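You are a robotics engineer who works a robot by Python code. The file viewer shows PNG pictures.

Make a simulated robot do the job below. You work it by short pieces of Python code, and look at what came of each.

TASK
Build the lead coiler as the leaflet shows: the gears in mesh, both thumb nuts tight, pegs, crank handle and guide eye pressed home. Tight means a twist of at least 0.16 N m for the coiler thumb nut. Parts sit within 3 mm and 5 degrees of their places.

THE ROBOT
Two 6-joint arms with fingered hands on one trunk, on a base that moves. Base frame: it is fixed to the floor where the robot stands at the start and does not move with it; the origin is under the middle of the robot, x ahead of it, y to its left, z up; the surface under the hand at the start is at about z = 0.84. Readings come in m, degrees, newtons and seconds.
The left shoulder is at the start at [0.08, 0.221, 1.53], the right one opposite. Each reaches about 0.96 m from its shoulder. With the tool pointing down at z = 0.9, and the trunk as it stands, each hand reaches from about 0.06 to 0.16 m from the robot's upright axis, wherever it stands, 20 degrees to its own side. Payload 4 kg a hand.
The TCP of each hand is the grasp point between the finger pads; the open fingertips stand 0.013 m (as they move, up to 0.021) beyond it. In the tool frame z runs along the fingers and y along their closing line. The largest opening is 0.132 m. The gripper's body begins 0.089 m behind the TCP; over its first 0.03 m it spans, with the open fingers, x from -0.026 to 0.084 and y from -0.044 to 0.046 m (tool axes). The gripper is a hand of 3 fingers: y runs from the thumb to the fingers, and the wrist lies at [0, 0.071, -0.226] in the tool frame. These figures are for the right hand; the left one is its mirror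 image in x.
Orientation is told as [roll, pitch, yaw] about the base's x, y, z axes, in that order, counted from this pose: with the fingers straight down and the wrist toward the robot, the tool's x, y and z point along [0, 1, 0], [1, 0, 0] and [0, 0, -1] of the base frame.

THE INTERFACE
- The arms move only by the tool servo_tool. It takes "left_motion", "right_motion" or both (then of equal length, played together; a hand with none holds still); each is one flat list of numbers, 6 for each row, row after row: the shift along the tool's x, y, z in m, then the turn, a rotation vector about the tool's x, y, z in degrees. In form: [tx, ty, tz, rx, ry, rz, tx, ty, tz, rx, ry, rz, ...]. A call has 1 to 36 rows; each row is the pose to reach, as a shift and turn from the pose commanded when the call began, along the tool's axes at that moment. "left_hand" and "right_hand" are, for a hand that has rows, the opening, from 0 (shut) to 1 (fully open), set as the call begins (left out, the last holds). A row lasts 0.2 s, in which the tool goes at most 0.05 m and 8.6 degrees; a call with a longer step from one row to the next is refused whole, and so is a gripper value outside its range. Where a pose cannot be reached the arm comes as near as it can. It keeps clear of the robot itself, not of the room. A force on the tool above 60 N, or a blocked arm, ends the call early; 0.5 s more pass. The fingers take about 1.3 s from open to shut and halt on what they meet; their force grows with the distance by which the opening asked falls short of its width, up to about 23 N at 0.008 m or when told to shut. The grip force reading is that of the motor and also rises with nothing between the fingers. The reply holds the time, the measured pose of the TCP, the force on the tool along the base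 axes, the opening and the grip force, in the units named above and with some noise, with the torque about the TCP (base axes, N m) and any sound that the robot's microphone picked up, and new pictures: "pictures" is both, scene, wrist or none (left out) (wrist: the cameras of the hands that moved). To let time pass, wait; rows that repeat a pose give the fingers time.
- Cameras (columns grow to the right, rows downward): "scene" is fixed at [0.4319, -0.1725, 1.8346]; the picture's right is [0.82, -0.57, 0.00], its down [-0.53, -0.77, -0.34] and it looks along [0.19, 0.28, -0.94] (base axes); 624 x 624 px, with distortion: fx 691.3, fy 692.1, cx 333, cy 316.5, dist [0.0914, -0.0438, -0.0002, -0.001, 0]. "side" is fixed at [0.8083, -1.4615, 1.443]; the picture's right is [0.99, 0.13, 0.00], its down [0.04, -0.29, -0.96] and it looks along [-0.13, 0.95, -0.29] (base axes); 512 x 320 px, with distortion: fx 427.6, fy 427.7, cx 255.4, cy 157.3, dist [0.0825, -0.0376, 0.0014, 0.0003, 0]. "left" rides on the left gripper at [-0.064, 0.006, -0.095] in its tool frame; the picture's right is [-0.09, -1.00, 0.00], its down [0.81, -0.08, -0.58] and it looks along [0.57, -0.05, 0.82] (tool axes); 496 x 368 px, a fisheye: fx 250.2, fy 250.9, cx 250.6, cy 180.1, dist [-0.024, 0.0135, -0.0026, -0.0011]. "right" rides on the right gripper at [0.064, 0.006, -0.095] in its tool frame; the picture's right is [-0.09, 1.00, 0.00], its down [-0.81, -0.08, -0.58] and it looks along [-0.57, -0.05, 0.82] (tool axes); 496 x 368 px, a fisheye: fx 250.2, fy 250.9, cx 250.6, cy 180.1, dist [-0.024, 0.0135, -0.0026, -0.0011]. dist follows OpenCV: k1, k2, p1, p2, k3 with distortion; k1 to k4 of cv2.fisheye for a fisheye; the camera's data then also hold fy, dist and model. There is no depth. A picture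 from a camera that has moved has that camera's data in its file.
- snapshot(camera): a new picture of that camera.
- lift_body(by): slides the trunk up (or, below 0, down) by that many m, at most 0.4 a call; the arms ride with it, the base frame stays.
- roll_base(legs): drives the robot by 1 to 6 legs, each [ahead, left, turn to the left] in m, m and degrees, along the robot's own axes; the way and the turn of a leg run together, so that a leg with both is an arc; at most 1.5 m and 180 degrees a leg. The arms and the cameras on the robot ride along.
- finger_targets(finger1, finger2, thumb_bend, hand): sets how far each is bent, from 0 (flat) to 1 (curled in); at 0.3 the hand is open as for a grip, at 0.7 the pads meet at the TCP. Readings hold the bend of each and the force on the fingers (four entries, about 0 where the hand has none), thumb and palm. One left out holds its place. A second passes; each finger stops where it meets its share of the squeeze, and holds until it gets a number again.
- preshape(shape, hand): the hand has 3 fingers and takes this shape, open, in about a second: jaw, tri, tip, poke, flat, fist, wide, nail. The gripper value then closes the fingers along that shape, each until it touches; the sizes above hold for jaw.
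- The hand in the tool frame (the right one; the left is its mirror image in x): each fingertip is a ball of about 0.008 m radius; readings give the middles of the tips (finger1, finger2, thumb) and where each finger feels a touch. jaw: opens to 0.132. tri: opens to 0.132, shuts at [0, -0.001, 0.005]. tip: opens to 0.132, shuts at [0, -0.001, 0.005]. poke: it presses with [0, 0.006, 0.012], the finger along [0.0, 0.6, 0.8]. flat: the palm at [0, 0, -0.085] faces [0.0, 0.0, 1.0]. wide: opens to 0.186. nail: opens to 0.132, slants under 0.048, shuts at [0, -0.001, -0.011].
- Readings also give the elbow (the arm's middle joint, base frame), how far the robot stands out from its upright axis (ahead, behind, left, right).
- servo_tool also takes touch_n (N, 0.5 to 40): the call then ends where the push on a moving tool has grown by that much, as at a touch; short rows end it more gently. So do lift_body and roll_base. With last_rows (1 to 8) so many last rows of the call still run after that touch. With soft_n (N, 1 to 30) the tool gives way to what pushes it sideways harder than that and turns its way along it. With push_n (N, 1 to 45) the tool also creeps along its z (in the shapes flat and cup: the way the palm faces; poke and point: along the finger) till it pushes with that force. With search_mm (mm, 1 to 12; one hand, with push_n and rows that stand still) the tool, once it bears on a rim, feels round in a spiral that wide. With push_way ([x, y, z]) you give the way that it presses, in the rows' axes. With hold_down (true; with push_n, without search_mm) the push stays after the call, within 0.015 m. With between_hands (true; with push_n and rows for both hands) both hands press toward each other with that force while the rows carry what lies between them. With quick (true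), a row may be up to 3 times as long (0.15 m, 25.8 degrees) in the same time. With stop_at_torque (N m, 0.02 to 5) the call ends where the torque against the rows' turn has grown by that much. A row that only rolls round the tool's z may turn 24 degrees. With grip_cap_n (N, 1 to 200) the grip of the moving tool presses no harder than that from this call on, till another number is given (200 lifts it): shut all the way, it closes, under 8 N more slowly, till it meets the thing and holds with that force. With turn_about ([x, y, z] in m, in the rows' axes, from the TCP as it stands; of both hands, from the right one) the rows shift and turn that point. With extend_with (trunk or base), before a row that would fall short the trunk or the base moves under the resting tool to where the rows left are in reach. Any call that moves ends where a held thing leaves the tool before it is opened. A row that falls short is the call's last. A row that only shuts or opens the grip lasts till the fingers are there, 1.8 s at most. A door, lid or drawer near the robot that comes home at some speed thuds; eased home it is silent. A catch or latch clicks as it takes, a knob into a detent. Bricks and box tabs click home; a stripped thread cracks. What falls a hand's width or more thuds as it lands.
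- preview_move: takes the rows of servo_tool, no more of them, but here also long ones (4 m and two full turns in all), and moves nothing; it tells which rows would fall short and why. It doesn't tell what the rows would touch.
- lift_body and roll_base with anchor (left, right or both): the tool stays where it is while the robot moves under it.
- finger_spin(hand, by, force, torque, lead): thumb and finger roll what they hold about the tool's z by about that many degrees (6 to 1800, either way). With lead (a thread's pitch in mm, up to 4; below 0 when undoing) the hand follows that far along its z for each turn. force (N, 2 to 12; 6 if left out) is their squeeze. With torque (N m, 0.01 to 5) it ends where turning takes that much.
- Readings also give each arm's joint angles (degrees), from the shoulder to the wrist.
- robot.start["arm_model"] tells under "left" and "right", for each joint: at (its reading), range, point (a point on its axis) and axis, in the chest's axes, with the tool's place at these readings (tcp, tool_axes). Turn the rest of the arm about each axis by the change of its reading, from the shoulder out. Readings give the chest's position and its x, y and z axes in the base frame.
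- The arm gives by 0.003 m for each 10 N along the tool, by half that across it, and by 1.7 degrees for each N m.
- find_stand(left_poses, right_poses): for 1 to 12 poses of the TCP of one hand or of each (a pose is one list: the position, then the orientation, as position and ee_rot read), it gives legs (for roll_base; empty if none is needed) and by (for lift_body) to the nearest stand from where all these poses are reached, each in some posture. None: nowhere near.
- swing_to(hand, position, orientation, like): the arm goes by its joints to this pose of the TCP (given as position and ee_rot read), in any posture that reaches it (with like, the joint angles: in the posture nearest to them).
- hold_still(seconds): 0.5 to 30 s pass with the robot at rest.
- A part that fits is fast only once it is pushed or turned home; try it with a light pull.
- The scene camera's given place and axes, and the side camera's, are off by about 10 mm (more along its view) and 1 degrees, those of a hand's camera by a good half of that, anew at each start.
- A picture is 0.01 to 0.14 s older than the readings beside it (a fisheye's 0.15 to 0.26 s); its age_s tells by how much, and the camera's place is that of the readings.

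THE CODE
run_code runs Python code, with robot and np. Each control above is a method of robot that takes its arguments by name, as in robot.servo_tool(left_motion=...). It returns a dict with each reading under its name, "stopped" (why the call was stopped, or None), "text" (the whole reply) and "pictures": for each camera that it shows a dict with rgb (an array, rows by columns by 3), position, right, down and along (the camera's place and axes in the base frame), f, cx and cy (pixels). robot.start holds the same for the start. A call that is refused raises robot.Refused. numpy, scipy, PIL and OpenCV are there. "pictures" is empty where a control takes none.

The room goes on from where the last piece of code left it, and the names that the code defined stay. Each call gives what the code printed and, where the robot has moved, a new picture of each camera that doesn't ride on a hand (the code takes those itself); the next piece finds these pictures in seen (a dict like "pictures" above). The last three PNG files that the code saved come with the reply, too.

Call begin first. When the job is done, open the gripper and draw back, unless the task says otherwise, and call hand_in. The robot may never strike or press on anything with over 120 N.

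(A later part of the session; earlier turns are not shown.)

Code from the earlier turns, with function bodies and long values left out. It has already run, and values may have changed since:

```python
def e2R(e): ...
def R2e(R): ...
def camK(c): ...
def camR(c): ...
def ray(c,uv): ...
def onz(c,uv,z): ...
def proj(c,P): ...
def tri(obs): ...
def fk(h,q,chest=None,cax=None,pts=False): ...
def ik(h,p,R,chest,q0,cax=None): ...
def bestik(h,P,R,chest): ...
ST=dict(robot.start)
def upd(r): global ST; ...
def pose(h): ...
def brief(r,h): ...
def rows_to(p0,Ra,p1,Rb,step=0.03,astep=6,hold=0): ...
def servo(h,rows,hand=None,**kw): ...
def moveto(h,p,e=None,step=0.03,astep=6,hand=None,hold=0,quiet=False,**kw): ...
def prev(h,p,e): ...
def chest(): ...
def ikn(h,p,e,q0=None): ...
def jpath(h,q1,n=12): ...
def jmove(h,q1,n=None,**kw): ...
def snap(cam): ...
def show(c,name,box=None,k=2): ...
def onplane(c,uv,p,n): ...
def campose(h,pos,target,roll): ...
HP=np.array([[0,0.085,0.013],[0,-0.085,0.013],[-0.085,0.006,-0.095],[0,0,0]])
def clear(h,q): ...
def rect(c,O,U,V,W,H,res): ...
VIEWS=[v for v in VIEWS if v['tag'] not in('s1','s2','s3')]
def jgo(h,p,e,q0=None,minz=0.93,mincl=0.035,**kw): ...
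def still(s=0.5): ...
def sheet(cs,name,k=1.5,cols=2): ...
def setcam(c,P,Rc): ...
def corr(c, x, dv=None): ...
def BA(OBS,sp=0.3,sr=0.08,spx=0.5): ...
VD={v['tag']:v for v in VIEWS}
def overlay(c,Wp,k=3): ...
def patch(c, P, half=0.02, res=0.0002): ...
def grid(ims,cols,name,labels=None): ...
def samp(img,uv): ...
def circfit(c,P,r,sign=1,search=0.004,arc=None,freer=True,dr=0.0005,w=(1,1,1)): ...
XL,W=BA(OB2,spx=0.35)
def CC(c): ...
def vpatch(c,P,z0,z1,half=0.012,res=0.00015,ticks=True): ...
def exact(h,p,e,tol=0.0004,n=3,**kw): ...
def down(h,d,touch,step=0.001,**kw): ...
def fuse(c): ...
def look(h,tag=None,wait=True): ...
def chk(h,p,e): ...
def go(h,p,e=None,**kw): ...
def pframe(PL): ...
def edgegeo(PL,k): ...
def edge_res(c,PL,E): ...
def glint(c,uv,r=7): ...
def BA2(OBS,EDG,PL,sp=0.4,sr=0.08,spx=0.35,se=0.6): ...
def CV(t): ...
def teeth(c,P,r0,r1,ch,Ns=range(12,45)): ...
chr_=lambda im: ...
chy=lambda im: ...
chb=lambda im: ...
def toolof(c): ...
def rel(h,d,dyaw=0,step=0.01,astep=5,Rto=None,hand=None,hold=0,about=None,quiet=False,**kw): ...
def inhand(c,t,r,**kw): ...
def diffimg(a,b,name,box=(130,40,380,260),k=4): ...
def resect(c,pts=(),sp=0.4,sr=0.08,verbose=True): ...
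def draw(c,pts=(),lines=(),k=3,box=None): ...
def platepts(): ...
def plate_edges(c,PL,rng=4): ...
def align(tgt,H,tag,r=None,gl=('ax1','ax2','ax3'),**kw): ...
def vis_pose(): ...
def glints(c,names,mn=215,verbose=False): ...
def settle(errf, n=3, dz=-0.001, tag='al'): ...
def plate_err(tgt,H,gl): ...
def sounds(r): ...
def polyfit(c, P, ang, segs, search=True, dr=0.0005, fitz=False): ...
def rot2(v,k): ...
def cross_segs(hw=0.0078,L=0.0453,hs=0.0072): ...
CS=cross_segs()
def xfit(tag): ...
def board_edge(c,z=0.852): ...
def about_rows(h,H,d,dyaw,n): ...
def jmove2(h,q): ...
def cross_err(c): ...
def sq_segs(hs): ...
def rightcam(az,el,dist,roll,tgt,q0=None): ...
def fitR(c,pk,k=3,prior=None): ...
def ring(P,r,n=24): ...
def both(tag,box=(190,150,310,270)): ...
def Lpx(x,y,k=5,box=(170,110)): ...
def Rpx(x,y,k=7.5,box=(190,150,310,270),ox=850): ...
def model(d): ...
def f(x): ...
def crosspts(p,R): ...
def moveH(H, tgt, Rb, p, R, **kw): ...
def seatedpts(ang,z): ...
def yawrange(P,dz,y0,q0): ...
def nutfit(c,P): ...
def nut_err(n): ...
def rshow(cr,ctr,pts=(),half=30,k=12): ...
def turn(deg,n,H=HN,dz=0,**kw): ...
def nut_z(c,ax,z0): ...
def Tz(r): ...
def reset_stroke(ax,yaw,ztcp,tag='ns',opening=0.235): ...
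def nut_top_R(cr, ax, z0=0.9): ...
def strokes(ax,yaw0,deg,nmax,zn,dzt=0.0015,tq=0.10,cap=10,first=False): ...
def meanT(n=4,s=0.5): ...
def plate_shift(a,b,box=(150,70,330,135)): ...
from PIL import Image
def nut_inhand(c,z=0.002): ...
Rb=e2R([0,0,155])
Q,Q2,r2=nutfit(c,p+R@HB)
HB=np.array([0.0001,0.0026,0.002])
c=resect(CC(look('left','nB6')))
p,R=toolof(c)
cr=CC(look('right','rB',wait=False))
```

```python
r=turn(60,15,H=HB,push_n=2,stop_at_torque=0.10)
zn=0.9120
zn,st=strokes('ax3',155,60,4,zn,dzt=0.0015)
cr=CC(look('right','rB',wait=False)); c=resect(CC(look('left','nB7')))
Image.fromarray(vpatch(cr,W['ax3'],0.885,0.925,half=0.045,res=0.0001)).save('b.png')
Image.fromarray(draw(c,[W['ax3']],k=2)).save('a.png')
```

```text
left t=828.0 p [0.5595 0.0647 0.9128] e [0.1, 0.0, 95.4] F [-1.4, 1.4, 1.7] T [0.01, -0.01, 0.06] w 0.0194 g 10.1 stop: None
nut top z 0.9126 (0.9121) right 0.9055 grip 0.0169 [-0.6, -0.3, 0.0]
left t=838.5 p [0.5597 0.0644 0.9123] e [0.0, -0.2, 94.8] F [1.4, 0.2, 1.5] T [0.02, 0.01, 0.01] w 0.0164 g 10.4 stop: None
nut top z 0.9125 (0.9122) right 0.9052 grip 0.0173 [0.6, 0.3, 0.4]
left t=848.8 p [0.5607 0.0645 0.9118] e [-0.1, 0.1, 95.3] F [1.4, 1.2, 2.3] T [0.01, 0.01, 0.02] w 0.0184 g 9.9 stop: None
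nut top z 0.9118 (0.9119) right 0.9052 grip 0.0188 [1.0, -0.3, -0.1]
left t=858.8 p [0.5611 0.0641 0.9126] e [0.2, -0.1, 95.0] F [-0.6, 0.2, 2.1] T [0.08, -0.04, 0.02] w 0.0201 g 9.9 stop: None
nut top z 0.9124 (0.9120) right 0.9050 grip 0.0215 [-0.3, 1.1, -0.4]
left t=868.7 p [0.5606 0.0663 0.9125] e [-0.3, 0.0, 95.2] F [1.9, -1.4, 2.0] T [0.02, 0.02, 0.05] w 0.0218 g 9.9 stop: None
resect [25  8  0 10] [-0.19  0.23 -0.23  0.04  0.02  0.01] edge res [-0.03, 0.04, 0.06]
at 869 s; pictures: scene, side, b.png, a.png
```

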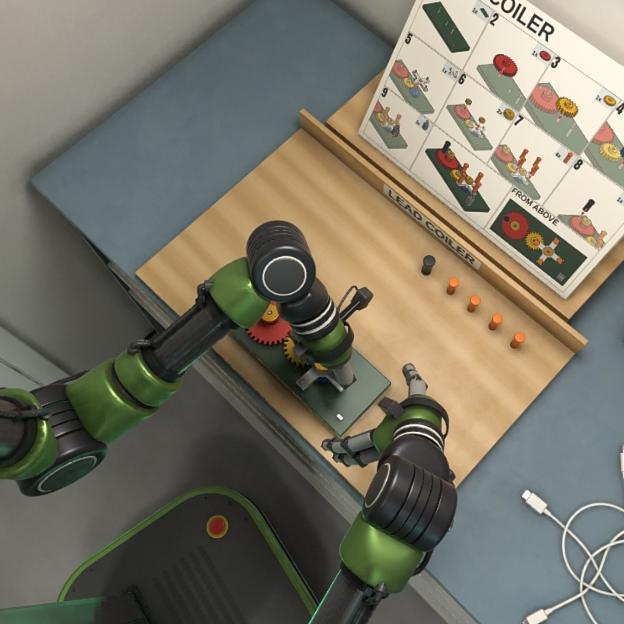

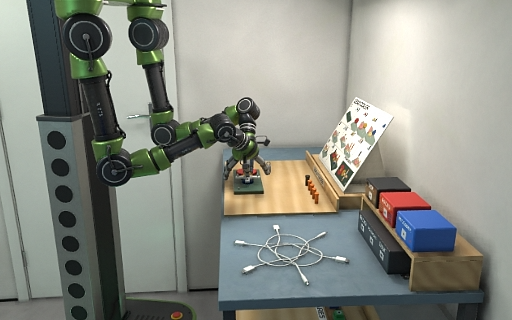

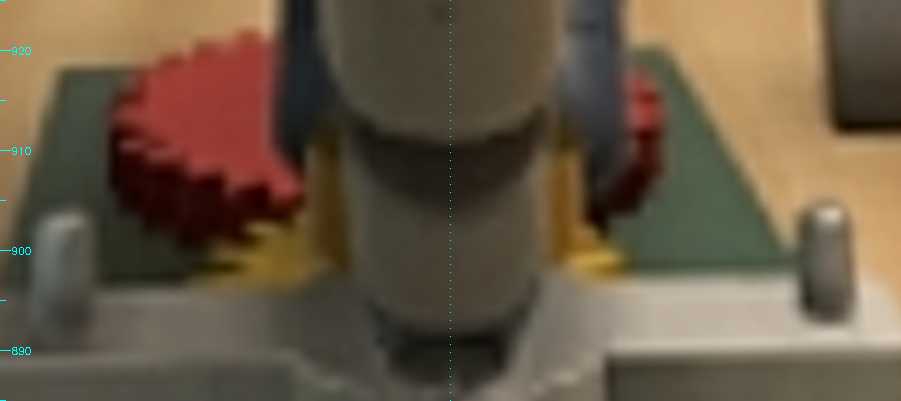

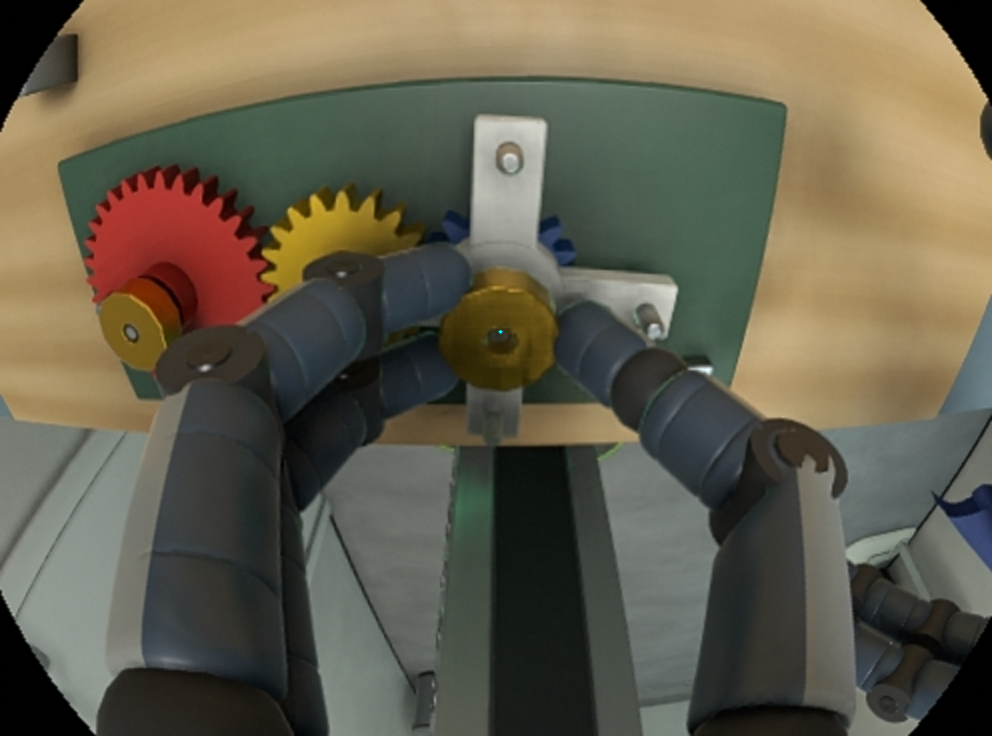

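```python
c=reset_stroke('ax3',155,0.9135,tag='nB8'); print(nut_z(c,'ax3',0.9115))
cr0=CC(VD['rB']); 
cr=CC(look('right','rB2',wait=False))
olds=[v for v in VIEWS if v.get('tag')=='rB']
Image.fromarray(np.hstack([vpatch(CC(olds[1]),W['ax3'],0.885,0.925,half=0.02,res=0.00008),vpatch(cr,W['ax3'],0.885,0.925,half=0.02,res=0.00008)])).save('b.png')
Image.fromarray(draw(c,[W['ax3']],k=6,box=(180,100,320,230))).save('a.png')
```

```text
0.9119850622609854
at 874 s; pictures: scene, side, b.png, a.png
```

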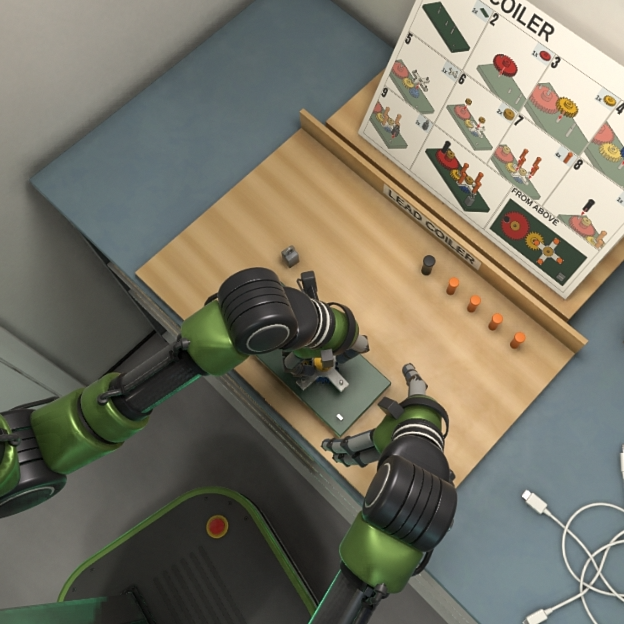

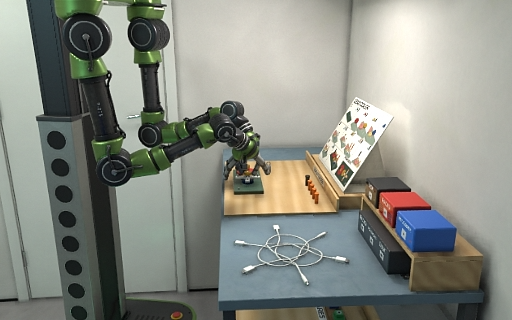

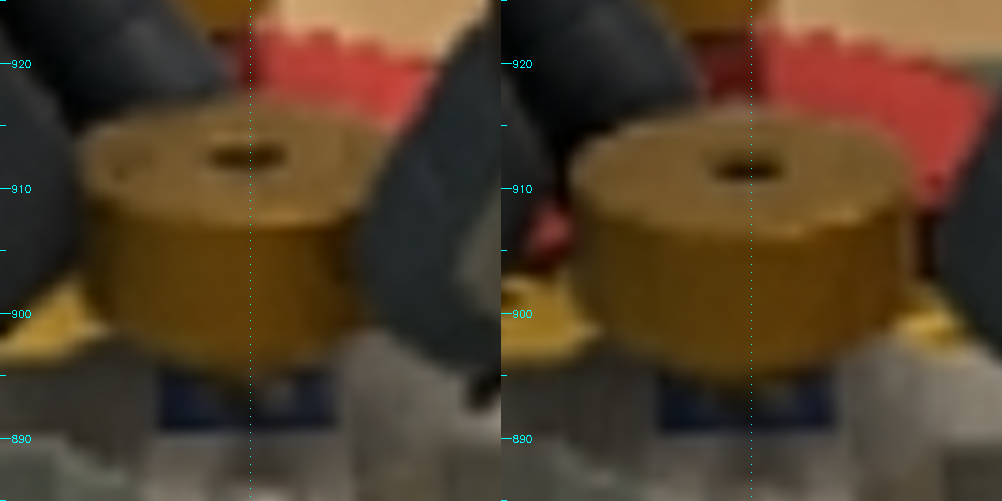

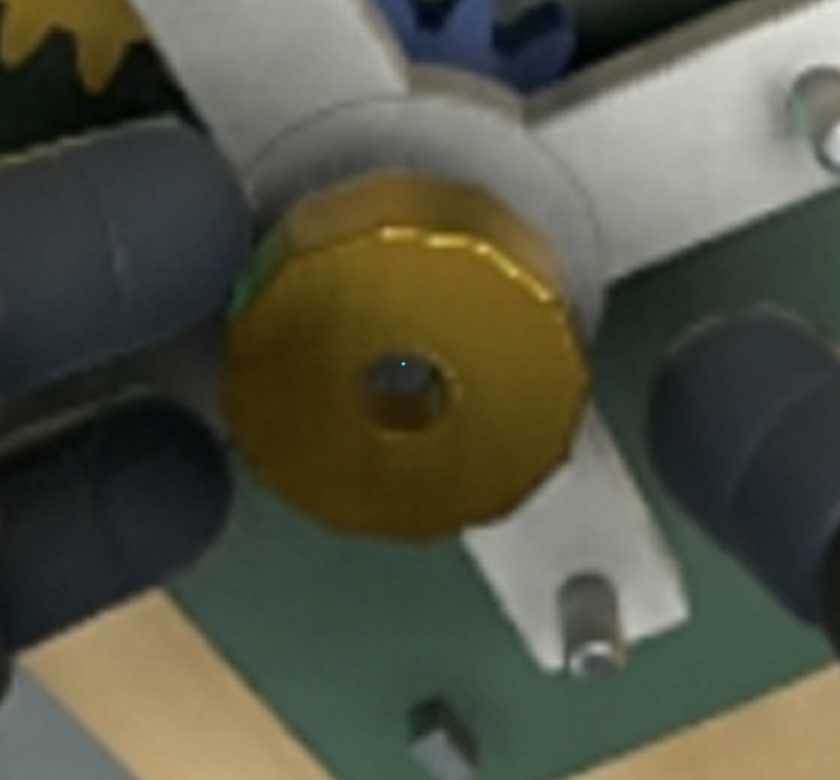

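```python
zn,st=strokes('ax3',155,60,10,0.9117,dzt=0.0015)
print(zn,st)
```

```text
nut top z 0.9119 (0.9117) right 0.9047 grip 0.0189 [-0.4, 0.7, -0.3]
left t=881.4 p [0.5605 0.065  0.9125] e [0.0, -0.4, 95.1] F [1.1, 0.6, 2.4] T [-0.01, -0.05, 0.03] w 0.0196 g 10.4 stop: None
nut top z 0.9116 (0.9116) right 0.9049 grip 0.0217 [-0.9, -0.3, 0.2]
left t=892.1 p [0.5612 0.0644 0.9111] e [0.1, 0.0, 95.1] F [-1.7, 1.1, 0.9] T [0.08, 0.01, 0.03] w 0.0203 g 10.2 stop: None
nut top z 0.9114 (0.9114) right 0.9041 grip 0.0196 [1.8, -2.0, -0.1]
left t=902.3 p [0.559  0.0649 0.9118] e [-0.1, -0.2, 95.2] F [-2.1, 1.0, 1.3] T [0.03, 0.03, 0.02] w 0.0205 g 9.4 stop: None
nut top z 0.9109 (0.9111) right 0.9041 grip 0.0215 [0.5, 0.6, 0.5]
left t=912.2 p [0.5604 0.0662 0.9114] e [-0.2, 0.3, 95.0] F [1.7, 0.1, 2.3] T [0.01, 0.01, -0.01] w 0.0213 g 9.6 stop: None
nut top z 0.9113 (0.9111) right 0.9039 grip 0.0203 [-0.7, 1.5, 0.9]
left t=922.1 p [0.5608 0.0647 0.9112] e [0.1, -0.3, 95.3] F [-0.1, 0.4, 2.5] T [0.02, 0.0, 0.0] w 0.0216 g 10.2 stop: None
nut top z 0.9112 (0.9110) right 0.9037 grip 0.0202 [0.7, -0.2, 0.4]
left t=933.0 p [0.5601 0.0649 0.912 ] e [-0.3, 0.2, 95.0] F [1.9, 0.3, 2.2] T [0.03, 0.02, 0.0] w 0.0196 g 9.9 stop: None
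nut top z 0.9108 (0.9108) right 0.9038 grip 0.0214 [-0.8, -1.0, 0.2]
left t=943.0 p [0.5607 0.0644 0.9109] e [0.0, -0.2, 94.9] F [-1.7, -2.0, 2.7] T [0.04, 0.01, 0.01] w 0.0218 g 10.1 stop: None
nut top z 0.9103 (0.9105) right 0.9037 grip 0.0209 [-0.8, 0.3, 0.7]
left t=953.5 p [0.5597 0.0644 0.9103] e [0.1, 0.0, 94.8] F [0.3, 0.8, 2.0] T [0.06, -0.03, 0.07] w 0.0213 g 9.6 stop: None
nut top z 0.9103 (0.9104) right 0.9035 grip 0.0209 [0.2, -1.1, -0.3]
left t=963.5 p [0.5611 0.0659 0.9105] e [-0.3, -0.1, 95.3] F [2.0, 0.5, 2.1] T [-0.01, 0.01, 0.02] w 0.0202 g 10.3 stop: None
nut top z 0.9103 (0.9102) right 0.9029 grip 0.0213 [0.1, 0.0, 0.2]
left t=973.9 p [0.559  0.0654 0.9103] e [0.0, 0.1, 94.9] F [0.3, 1.9, 2.7] T [0.03, -0.03, 0.02] w 0.0207 g 9.8 stop: None
0.9102186205382538 False
at 974 s; pictures: scene, side
```

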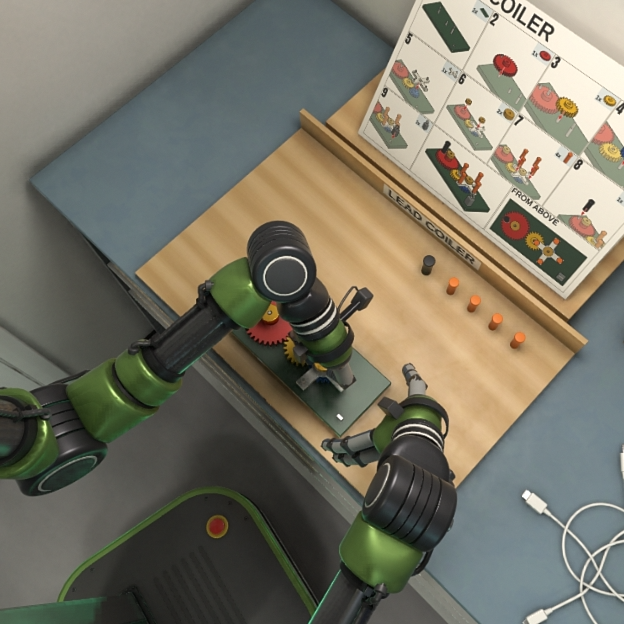

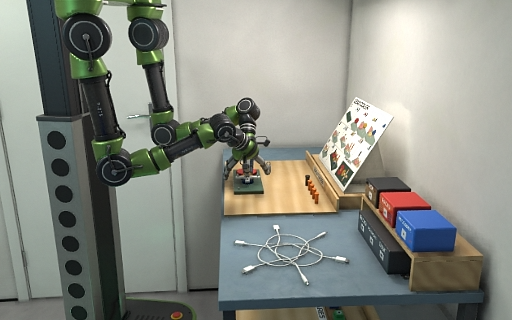

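```python
zn,st=strokes('ax3',155,60,12,zn,dzt=0.002)
print(zn,st)
cr=CC(look('right','rB3',wait=False)); c=resect(CC(look('left','nB9')))
Image.fromarray(draw(c,[W['ax3']],k=2)).save('a.png')
```

```text
nut top z 0.9102 (0.9101) right 0.9028 grip 0.0221 [0.4, 0.2, -0.6]
left t=984.3 p [0.561  0.0665 0.9109] e [-0.3, 0.1, 95.3] F [1.2, 0.6, 1.2] T [0.01, -0.04, 0.06] w 0.0208 g 9.8 stop: None
nut top z 0.9098 (0.9099) right 0.9027 grip 0.0196 [1.0, 0.9, -0.4]
left t=994.4 p [0.5597 0.0649 0.9114] e [0.1, -0.4, 95.0] F [-0.7, 1.4, 2.4] T [0.01, -0.03, 0.04] w 0.0185 g 9.9 stop: None
nut top z 0.9097 (0.9097) right 0.9027 grip 0.019 [0.2, -0.4, -0.5]
left t=1004.4 p [0.5601 0.0657 0.9104] e [-0.1, 0.2, 95.2] F [0.8, 1.3, 1.8] T [0.04, 0.02, 0.03] w 0.02 g 9.8 stop: None
nut top z 0.9096 (0.9096) right 0.9025 grip 0.0221 [-0.6, -0.2, 0.1]
left t=1014.4 p [0.56   0.0645 0.911 ] e [0.0, -0.3, 95.1] F [1.0, 0.5, 1.8] T [0.05, 0.02, 0.02] w 0.022 g 9.9 stop: None
nut top z 0.9097 (0.9095) right 0.9024 grip 0.0207 [0.8, -0.5, -0.2]
left t=1024.4 p [0.5599 0.065  0.9103] e [-0.1, -0.1, 94.8] F [1.7, -0.2, 1.9] T [0.02, -0.02, 0.04] w 0.0207 g 10.1 stop: None
nut top z 0.9091 (0.9093) right 0.9019 grip 0.0197 [0.6, 0.6, -0.2]
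left t=1034.3 p [0.5606 0.065  0.9101] e [-0.3, 0.2, 95.4] F [1.3, 0.3, 2.9] T [0.06, -0.02, -0.02] w 0.0191 g 9.8 stop: None
nut top z 0.9089 (0.9090) right 0.9017 grip 0.0207 [-0.4, 0.6, -0.5]
left t=1044.4 p [0.5604 0.0643 0.9107] e [0.0, 0.0, 94.9] F [1.8, 0.6, 1.7] T [0.04, 0.0, 0.01] w 0.0206 g 10.4 stop: None
nut top z 0.9082 (0.9086) right 0.9017 grip 0.0206 [0.8, -0.6, -0.3]
left t=1054.4 p [0.5601 0.0629 0.909 ] e [0.1, -0.1, 95.1] F [-2.4, 1.0, 1.9] T [0.0, -0.02, 0.0] w 0.0204 g 10.2 stop: None
nut top z 0.9090 (0.9086) right 0.9016 grip 0.0216 [-0.2, -0.9, 0.2]
left t=1064.6 p [0.5601 0.0659 0.908 ] e [0.0, 0.0, 95.0] F [2.0, 0.4, 2.1] T [0.0, 0.0, 0.05] w 0.0209 g 9.9 stop: None
nut top z 0.9087 (0.9086) right 0.9014 grip 0.0202 [-1.4, -0.4, 0.5]
left t=1074.6 p [0.5599 0.0648 0.9105] e [0.1, 0.0, 106.3] F [0.0, 0.5, 0.1] T [0.01, -0.01, 0.05] w 0.0197 g 10.2 stop: stopped in row 13 (left hand): the torque grew by the amount asked; the commanded pose is now the measured one
STOP at stroke 9
0.9085691214103793 True
resect [20  3  0 14] [-0.33  0.38 -0.32  0.05  0.02 -0.  ] edge res [-0.03, 0.07, 0.03]
at 1075 s; pictures: scene, side, a.png
```

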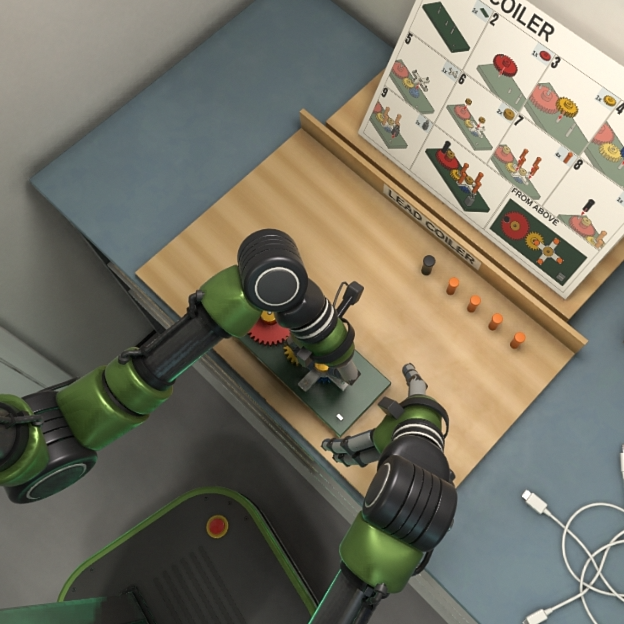

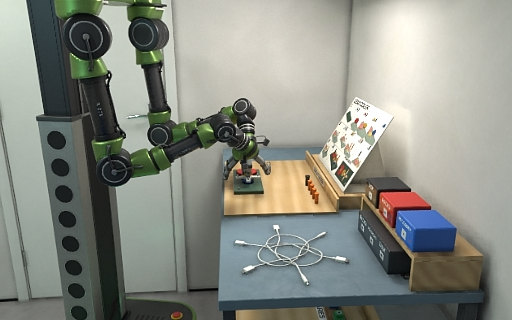

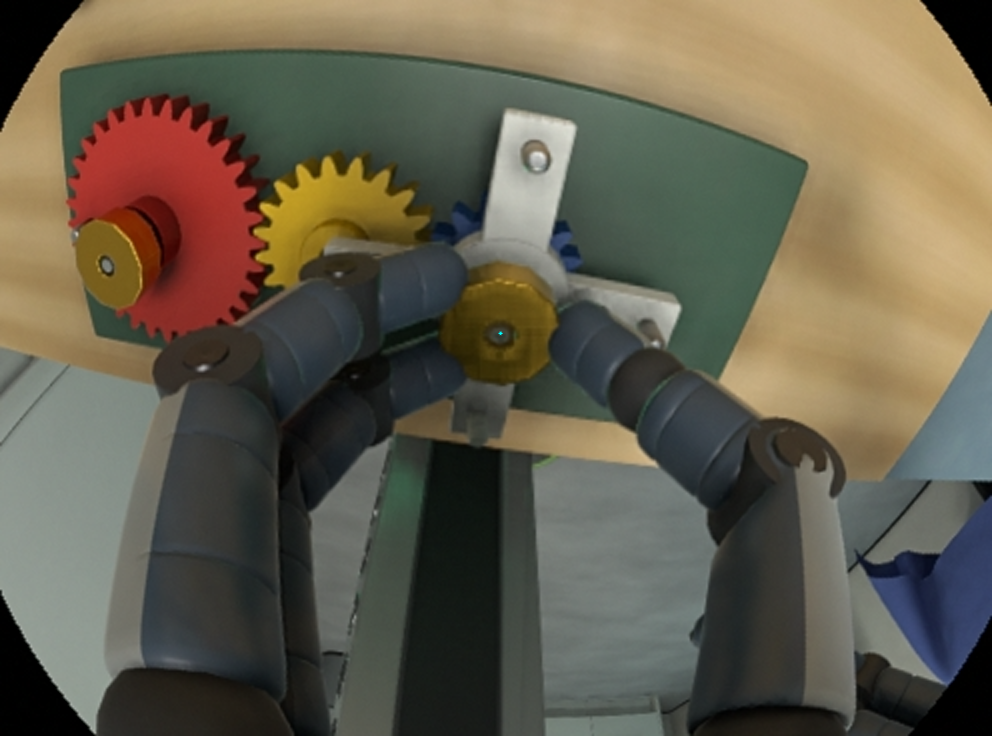

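```python
c=reset_stroke('ax3',155,0.9097,tag='nB10')
T0,F0=meanT(4); print('base',T0,F0)
r=servo('left',[0.]*24,hand=0.0,grip_cap_n=22); brief(r,'left')
T,F=meanT(2); print('gripped',T-T0,F-F0)
for i in range(14):
    r=servo('left',[0,0,0,0,0,1.5,0,0,0,0,0,3.],turn_about=[0.0002,0.002,0]); sounds(r)
    T,F=meanT(2); print(i,ST['left_ee_rot'],ST['left_width'],(T-T0).round(3),(F-F0).round(1))
    if T[2]-T0[2]>0.20: break
T,F=meanT(4); print('final',T-T0,F-F0)
c=resect(CC(look('left','nB11')))
Image.fromarray(draw(c,[W['ax3']]+platepts(),k=2)).save('a.png')
```

```text
base [ 0.025  -0.005  -0.0075] [0.    0.5   0.225]
left t=1083.5 p [0.5614 0.0658 0.9094] e [-0.4, 0.1, 155.1] F [-1.2, 0.1, -0.8] T [0.05, 0.04, 0.01] w 0.0197 g 15.3 stop: None
gripped [ 0.005   0.03   -0.0425] [-0.95   0.25  -0.225]
0 [-0.2, -0.1, 152.4] 0.0196 [-0.01   0.055  0.083] [ 1.6 -0.6  0.6]
1 [0.0, 0.0, 149.4] 0.0195 [-0.05   0.06   0.143] [-1.1  0.1  0.3]
2 [0.2, 0.0, 146.4] 0.0192 [0.02  0.03  0.182] [-1.5  1.3 -0.7]
3 [-0.2, -0.1, 143.8] 0.0192 [-0.025  0.025  0.213] [ 0.8 -1.2  0.2]
final [-0.005   0.0325  0.185 ] [ 0.825 -1.375 -0.65 ]
resect [16  0  0 34] [-0.19 -0.22  0.37 -0.02  0.02  0.01] edge res [0.01, 0.02]
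at 1095 s; pictures: scene, side, a.png
```

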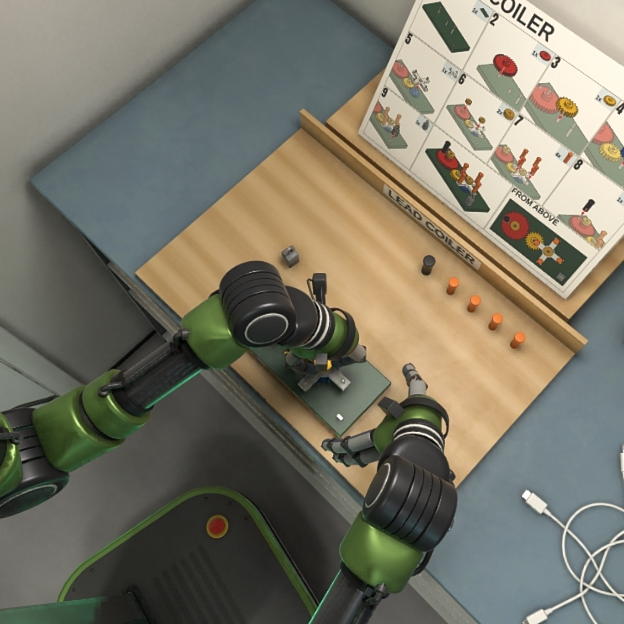

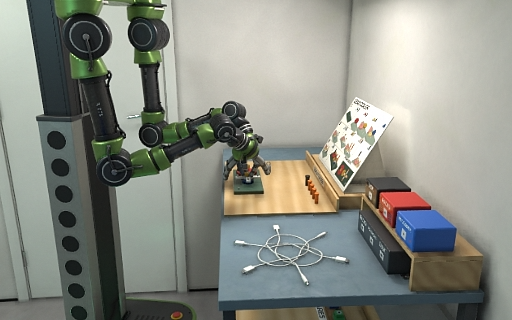

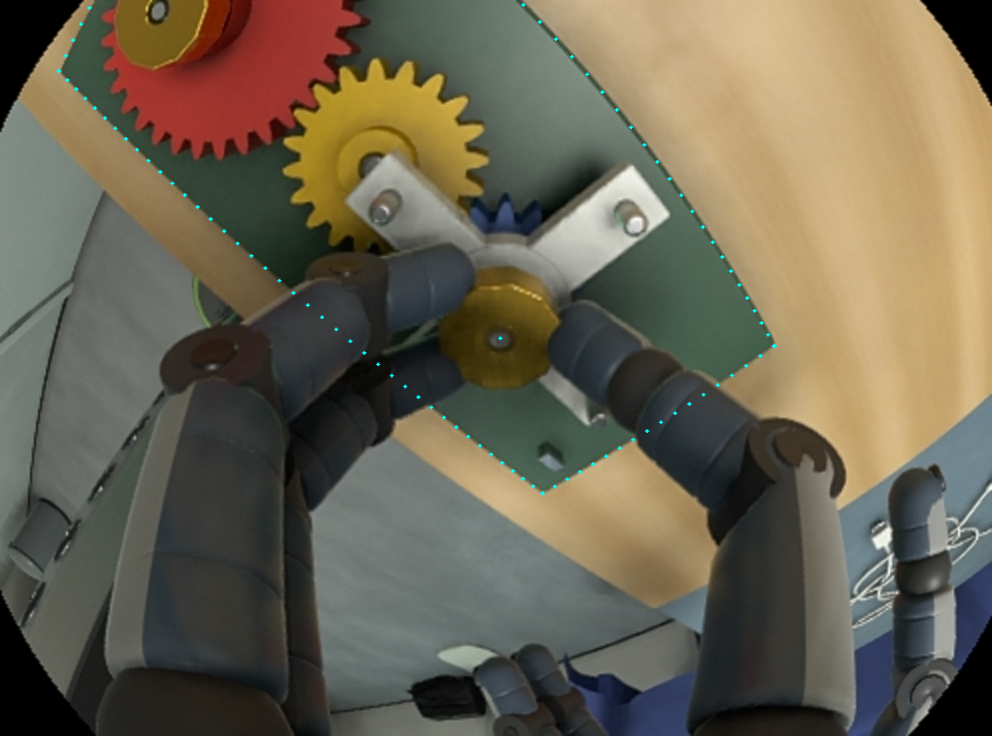

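```python
for i in range(4):
    r=servo('left',[0,0,0,0,0,1.5,0,0,0,0,0,3.],turn_about=[0.0002,0.002,0]); sounds(r)
    T,F=meanT(6); print(i,ST['left_ee_rot'],ST['left_width'],(T-T0).round(3),(F-F0).round(1))
    if T[2]-T0[2]>0.212: break
Tl=T
r=servo('left',[0.]*24,hand=0.24); brief(r,'left'); sounds(r)
T1,F1=meanT(6); print('after',T1,'twist',Tl[2]-(T0[2]+T1[2])/2)
rel('left',[0,0,0.045],step=0.008)
c=resect(CC(look('left','nB12')))
cr=CC(look('right','rB4',wait=False))
Image.fromarray(draw(c,[W['ax3']]+platepts(),k=2)).save('a.png')
Image.fromarray(vpatch(cr,W['ax3'],0.865,0.925,half=0.05,res=0.0001)).save('b.png')
```

```text
0 [-0.2, 0.0, 140.5] 0.0189 [-0.     0.032  0.214] [-2.   0.9 -0.3]
left t=1100.1 p [0.5619 0.0658 0.909 ] e [-0.2, 0.3, 140.2] F [-0.5, -0.6, 0.4] T [0.0, -0.03, -0.03] w 0.0313 g 0.0 stop: None
after [ 0.0033 -0.0083  0.0033] twist 0.20875
left t=1104.9 p [0.5607 0.0649 0.9546] e [-0.3, 0.3, 140.2] F [0.1, 0.1, 0.0] T [0.02, 0.01, -0.03] w 0.0313 g 0.1 stop: None
resect [17  0  0 41] [ 0.39  0.2  -0.31  0.04 -0.04  0.03] edge res [-0.0, -0.01]
at 1105 s; pictures: scene, side, a.png, b.png
```

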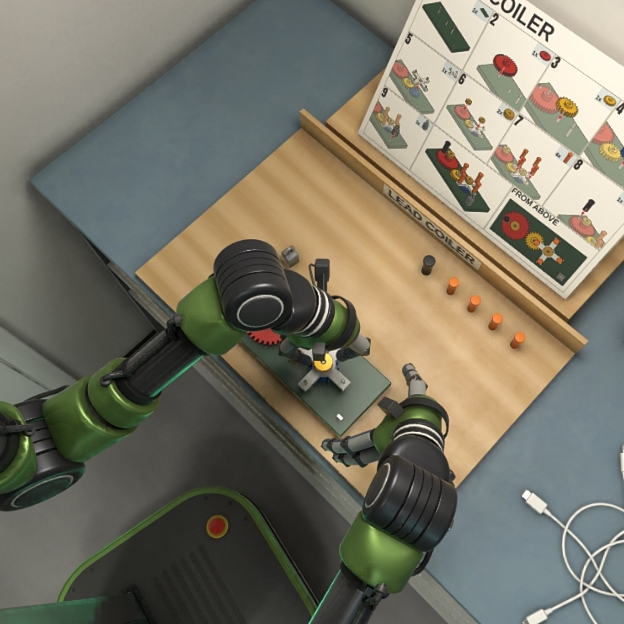

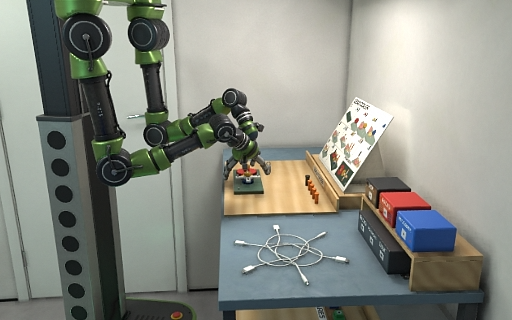

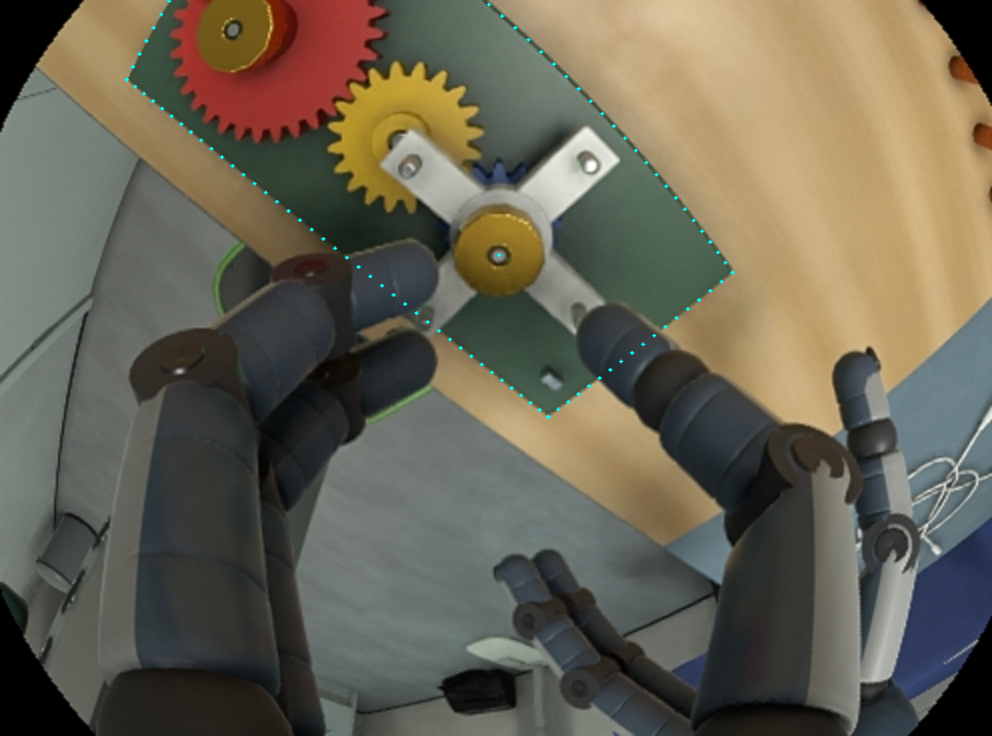

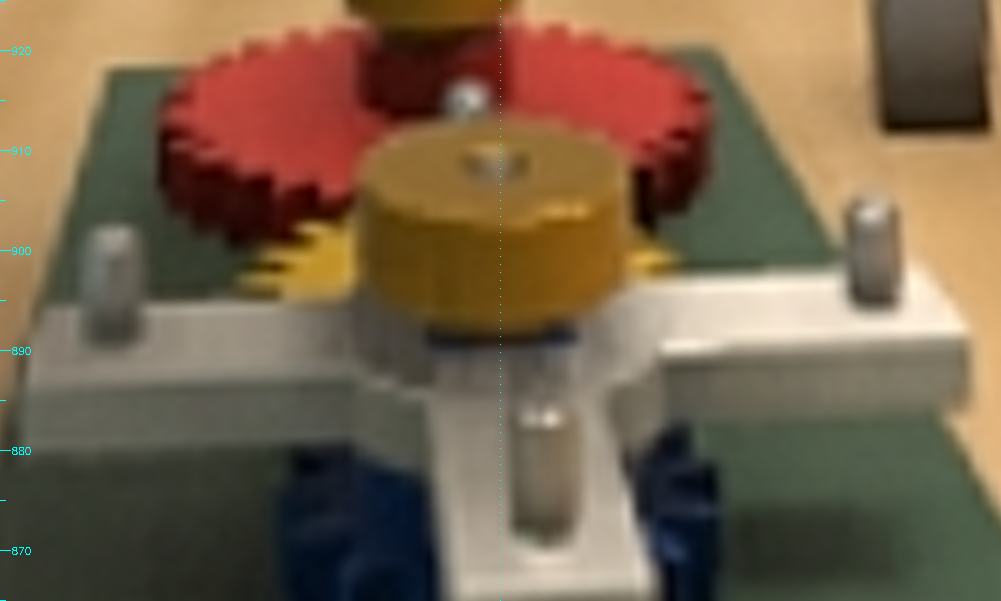

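```python
p,R=pose('right')
go('right',p+np.array([0.003,-0.05,0.022]),R,step=0.015)
c=resect(CC(VD['nB12']))
print(polyfit(c,np.r_[W['ax3'][:2],0.893],11,CS))
im=patch(c,np.r_[W['ax3'][:2],0.903],0.055,0.0001)
Image.fromarray(im).save('a.png')
for yaw in (-168,-160):
    for P in ([0.56,0.067,1.05],[0.56,0.03,0.925],[0.52,0.06,0.925],[0.6,0.075,0.925],[0.795,0.063,0.885],[0.82,-0.06,0.885],[0.82,-0.06,0.98],[0.786,0.112,0.885],[0.532,0.204,0.91]):
        q,e=ikn('left',P,[0,0,yaw],[0,0,0,110,-10,-75,-160]); print(yaw,P,q.round(0),round(e,2))
```

```text
right t=1106.8 p [ 0.5743 -0.0845  0.9637] e [-29.6, 2.8, -168.1] F [0.4, 0.9, -0.3] T [0.03, -0.01, 0.0] w 0.132 g 0.0 stop: None
resect [17  0  0 41] [ 0.39  0.2  -0.31  0.04 -0.04  0.03] edge res [-0.0, -0.01]
(array([0.5607, 0.0666, 0.893 ]), np.float64(11.699754925203868), np.float64(33.79891259541848))
-168 [0.56, 0.067, 1.05] [ -16.    6.    0.  134.  -18. -102. -162.] 0.0
-168 [0.56, 0.03, 0.925] [ -22.   -4.    0.  120.  -21.  -82. -150.] 0.0
-168 [0.52, 0.06, 0.925] [ -19.  -11.    0.  127.  -20.  -81. -152.] 0.0
-168 [0.6, 0.075, 0.925] [ -13.    0.    0.  116.  -16.  -79. -157.] 0.0
-168 [0.795, 0.063, 0.885] [  -9.   28.    0.   70.  -16.  -61. -156.] 0.0
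-168 [0.82, -0.06, 0.885] [ -21.   40.    0.   50.  -24.  -57. -140.] 0.0
-168 [0.82, -0.06, 0.98] [ -21.   41.    0.   65.  -21.  -72. -147.] 0.0
-168 [0.786, 0.112, 0.885] [  -5.   26.    0.   74.  -12.  -62. -161.] 0.0
-168 [0.532, 0.204, 0.91] [   6.  -12.    0.  125.   -6.  -73. -172.] 18.48
-160 [0.56, 0.067, 1.05] [ -17.    6.    0.  133.  -24. -104. -156.] 0.0
-160 [0.56, 0.03, 0.925] [ -23.   -3.    0.  119.  -26.  -85. -142.] 0.0
-160 [0.52, 0.06, 0.925] [ -21.  -10.    0.  126.  -25.  -84. -144.] 0.0
-160 [0.6, 0.075, 0.925] [ -14.    1.    0.  115.  -21.  -82. -149.] 0.0
-160 [0.795, 0.063, 0.885] [ -10.   29.    0.   68.  -21.  -64. -146.] 0.0
-160 [0.82, -0.06, 0.885] [ -21.   42.    0.   47.  -29.  -60. -130.] 0.0
-160 [0.82, -0.06, 0.98] [ -21.   42.    0.   63.  -26.  -74. -138.] 0.0
-160 [0.786, 0.112, 0.885] [  -6.   26.    0.   73.  -18.  -64. -152.] 0.0
-160 [0.532, 0.204, 0.91] [   8.  -12.    0.  125.   -8.  -74. -168.] 0.0
at 1107 s; pictures: scene, side, a.png
```

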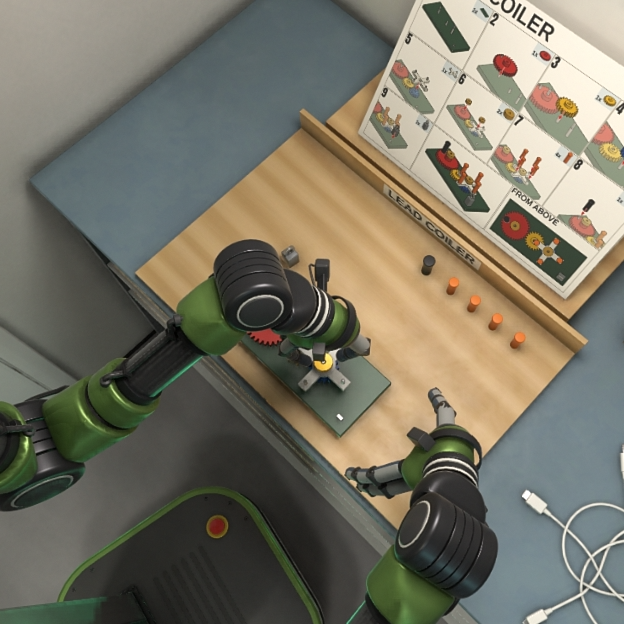

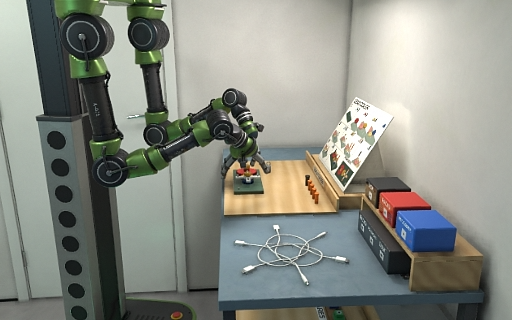

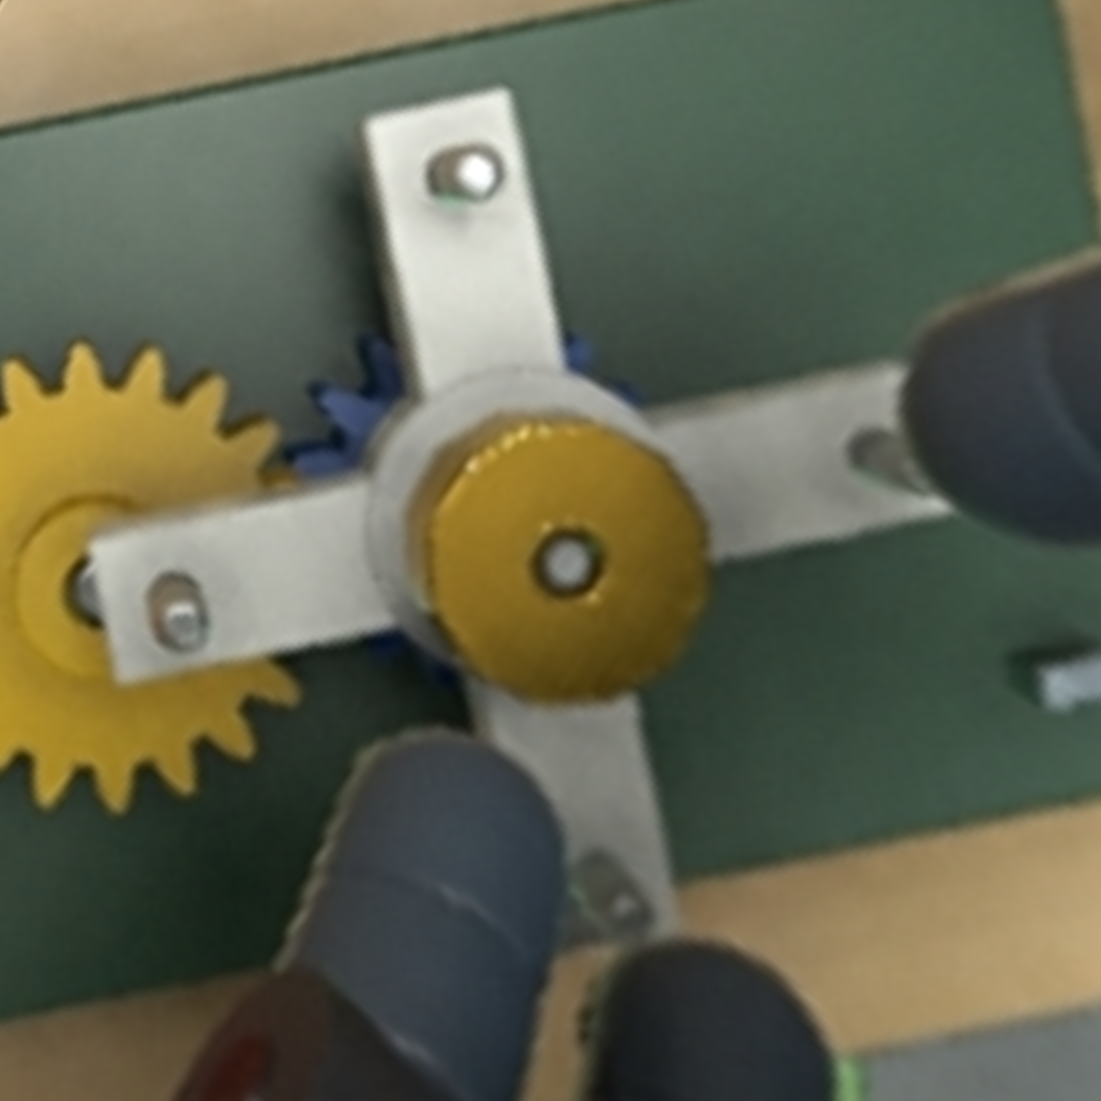

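```python
go('left',[0.60,0.15,1.05],[0,0,140])
q,e=ikn('left',[0.62,0.13,1.05],[0,0,-165],[0,0,0,110,-10,-75,-160]); print(q,e)
P=jpath('left',q,12)
for p,R in P: print(p.round(3),(p+HP@R.T)[:,2].min().round(3),(p+HP@R.T)[:,1].min().round(3),(p+HP@R.T)[:,0].max().round(3))
print(clear('left',q))
```

```text
left t=1108.4 p [0.6021 0.1504 1.0502] e [0.0, -0.3, 140.1] F [0.0, 0.1, -0.2] T [0.03, 0.01, 0.02] w 0.0313 g 0.1 stop: None
[  -4.3968   11.8827    0.      125.1483  -12.5143  -98.5922 -166.7603] 6.460957646131961e-13
[0.597 0.151 1.052] 1.039 0.096 0.662
[0.631 0.181 1.058] 1.038 0.112 0.679
[0.668 0.198 1.076] 1.043 0.124 0.696
[0.703 0.197 1.101] 1.051 0.128 0.713
[0.73  0.179 1.127] 1.059 0.099 0.756
[0.745 0.148 1.146] 1.065 0.066 0.78
[0.746 0.111 1.153] 1.067 0.047 0.779
[0.734 0.077 1.146] 1.065 0.038 0.755
[0.712 0.053 1.127] 1.058 -0.01 0.73
[0.685 0.046 1.101] 1.05 -0.028 0.722
[0.657 0.059 1.075] 1.042 -0.011 0.713
[0.634 0.089 1.056] 1.037 0.038 0.706
[0.62 0.13 1.05] 1.037 0.108 0.702
(np.float64(0.20833383619592646), np.float64(1.0360136983761663))
at 1108 s; pictures: scene, side
```

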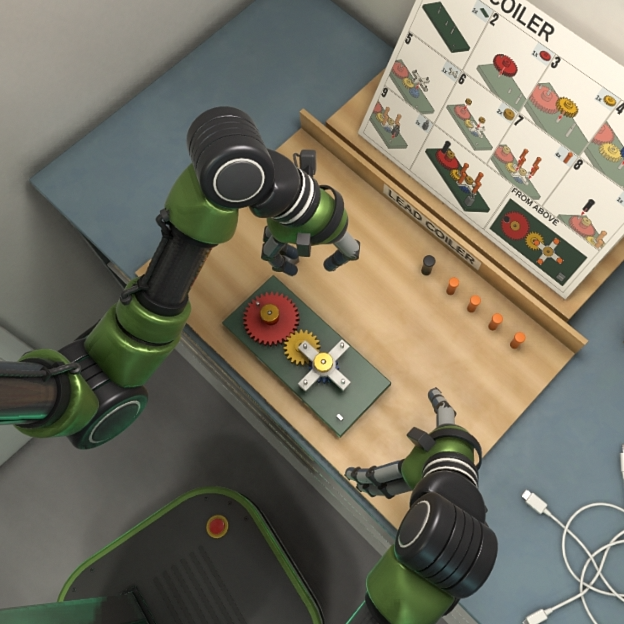

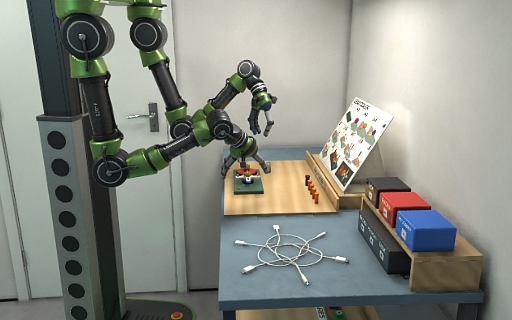

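```python
jmove2('left',q)
Rp=e2R([0,0,-166])
go('left',[0.565,0.045,0.985],Rp,hand=0.55)
go('left',[0.565,0.035,0.95],Rp,step=0.01)
c1=resect(CC(look('left','pins1')))
go('left',[0.565,0.075,0.945],Rp,step=0.01)
c2=resect(CC(look('left','pins2')))
ims=[]
for c in (c1,c2):
    P,a,s=polyfit(c,np.r_[W['ax3'][:2],0.893],11.5,CS); print(P,a,s)
    ims.append(patch(c,np.r_[W['ax3'][:2],0.903],0.05,0.000125))
Image.fromarray(np.hstack(ims)).save('a.png')
sheet([c1,c2],'b.png')
```

```text
left t=1114.7 p [0.7508 0.1103 1.15  ] e [-2.9, -75.5, -8.9] F [0.1, 0.7, 0.0] T [-0.01, -0.01, 0.0] w 0.0313 g 0.1 stop: None
[2.1, 11.5, 0.0, 125.9, 8.8, -102.5, -9.0]
left t=1121.2 p [0.626  0.1313 1.0487] e [-0.1, 0.1, -165.3] F [-0.4, -0.3, 0.7] T [0.02, -0.02, 0.0] w 0.0313 g 0.1 stop: None
[-4.3, 11.9, 0.0, 125.2, -12.4, -98.4, -167.1]
left t=1122.8 p [0.5637 0.0424 0.9854] e [-0.3, -0.1, -165.8] F [0.0, -0.6, 0.7] T [-0.01, -0.03, 0.0] w 0.0723 g 0.2 stop: None
left t=1124.4 p [0.5654 0.0354 0.95  ] e [0.5, -0.4, -166.3] F [0.1, -0.2, 0.1] T [-0.01, -0.01, 0.01] w 0.0723 g 0.1 stop: None
resect [26  0 30  0] [-0.97  0.01 -0.28 -0.    0.08  0.02] edge res [-0.0, 0.03]
left t=1126.5 p [0.5644 0.076  0.9461] e [-0.1, 0.3, -165.9] F [0.1, -0.3, 0.4] T [-0.02, -0.02, 0.03] w 0.0723 g 0.2 stop: None
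resect [26  0 39  0] [-0.35  0.06 -0.21  0.01  0.03  0.01] edge res [-0.03, -0.0]
[0.5602 0.0666 0.893 ] 11.648863786213258 47.463703425689445
[0.5601 0.0663 0.893 ] 11.753469170808835 42.45093336292628
at 1127 s; pictures: scene, side, a.png, b.png
```

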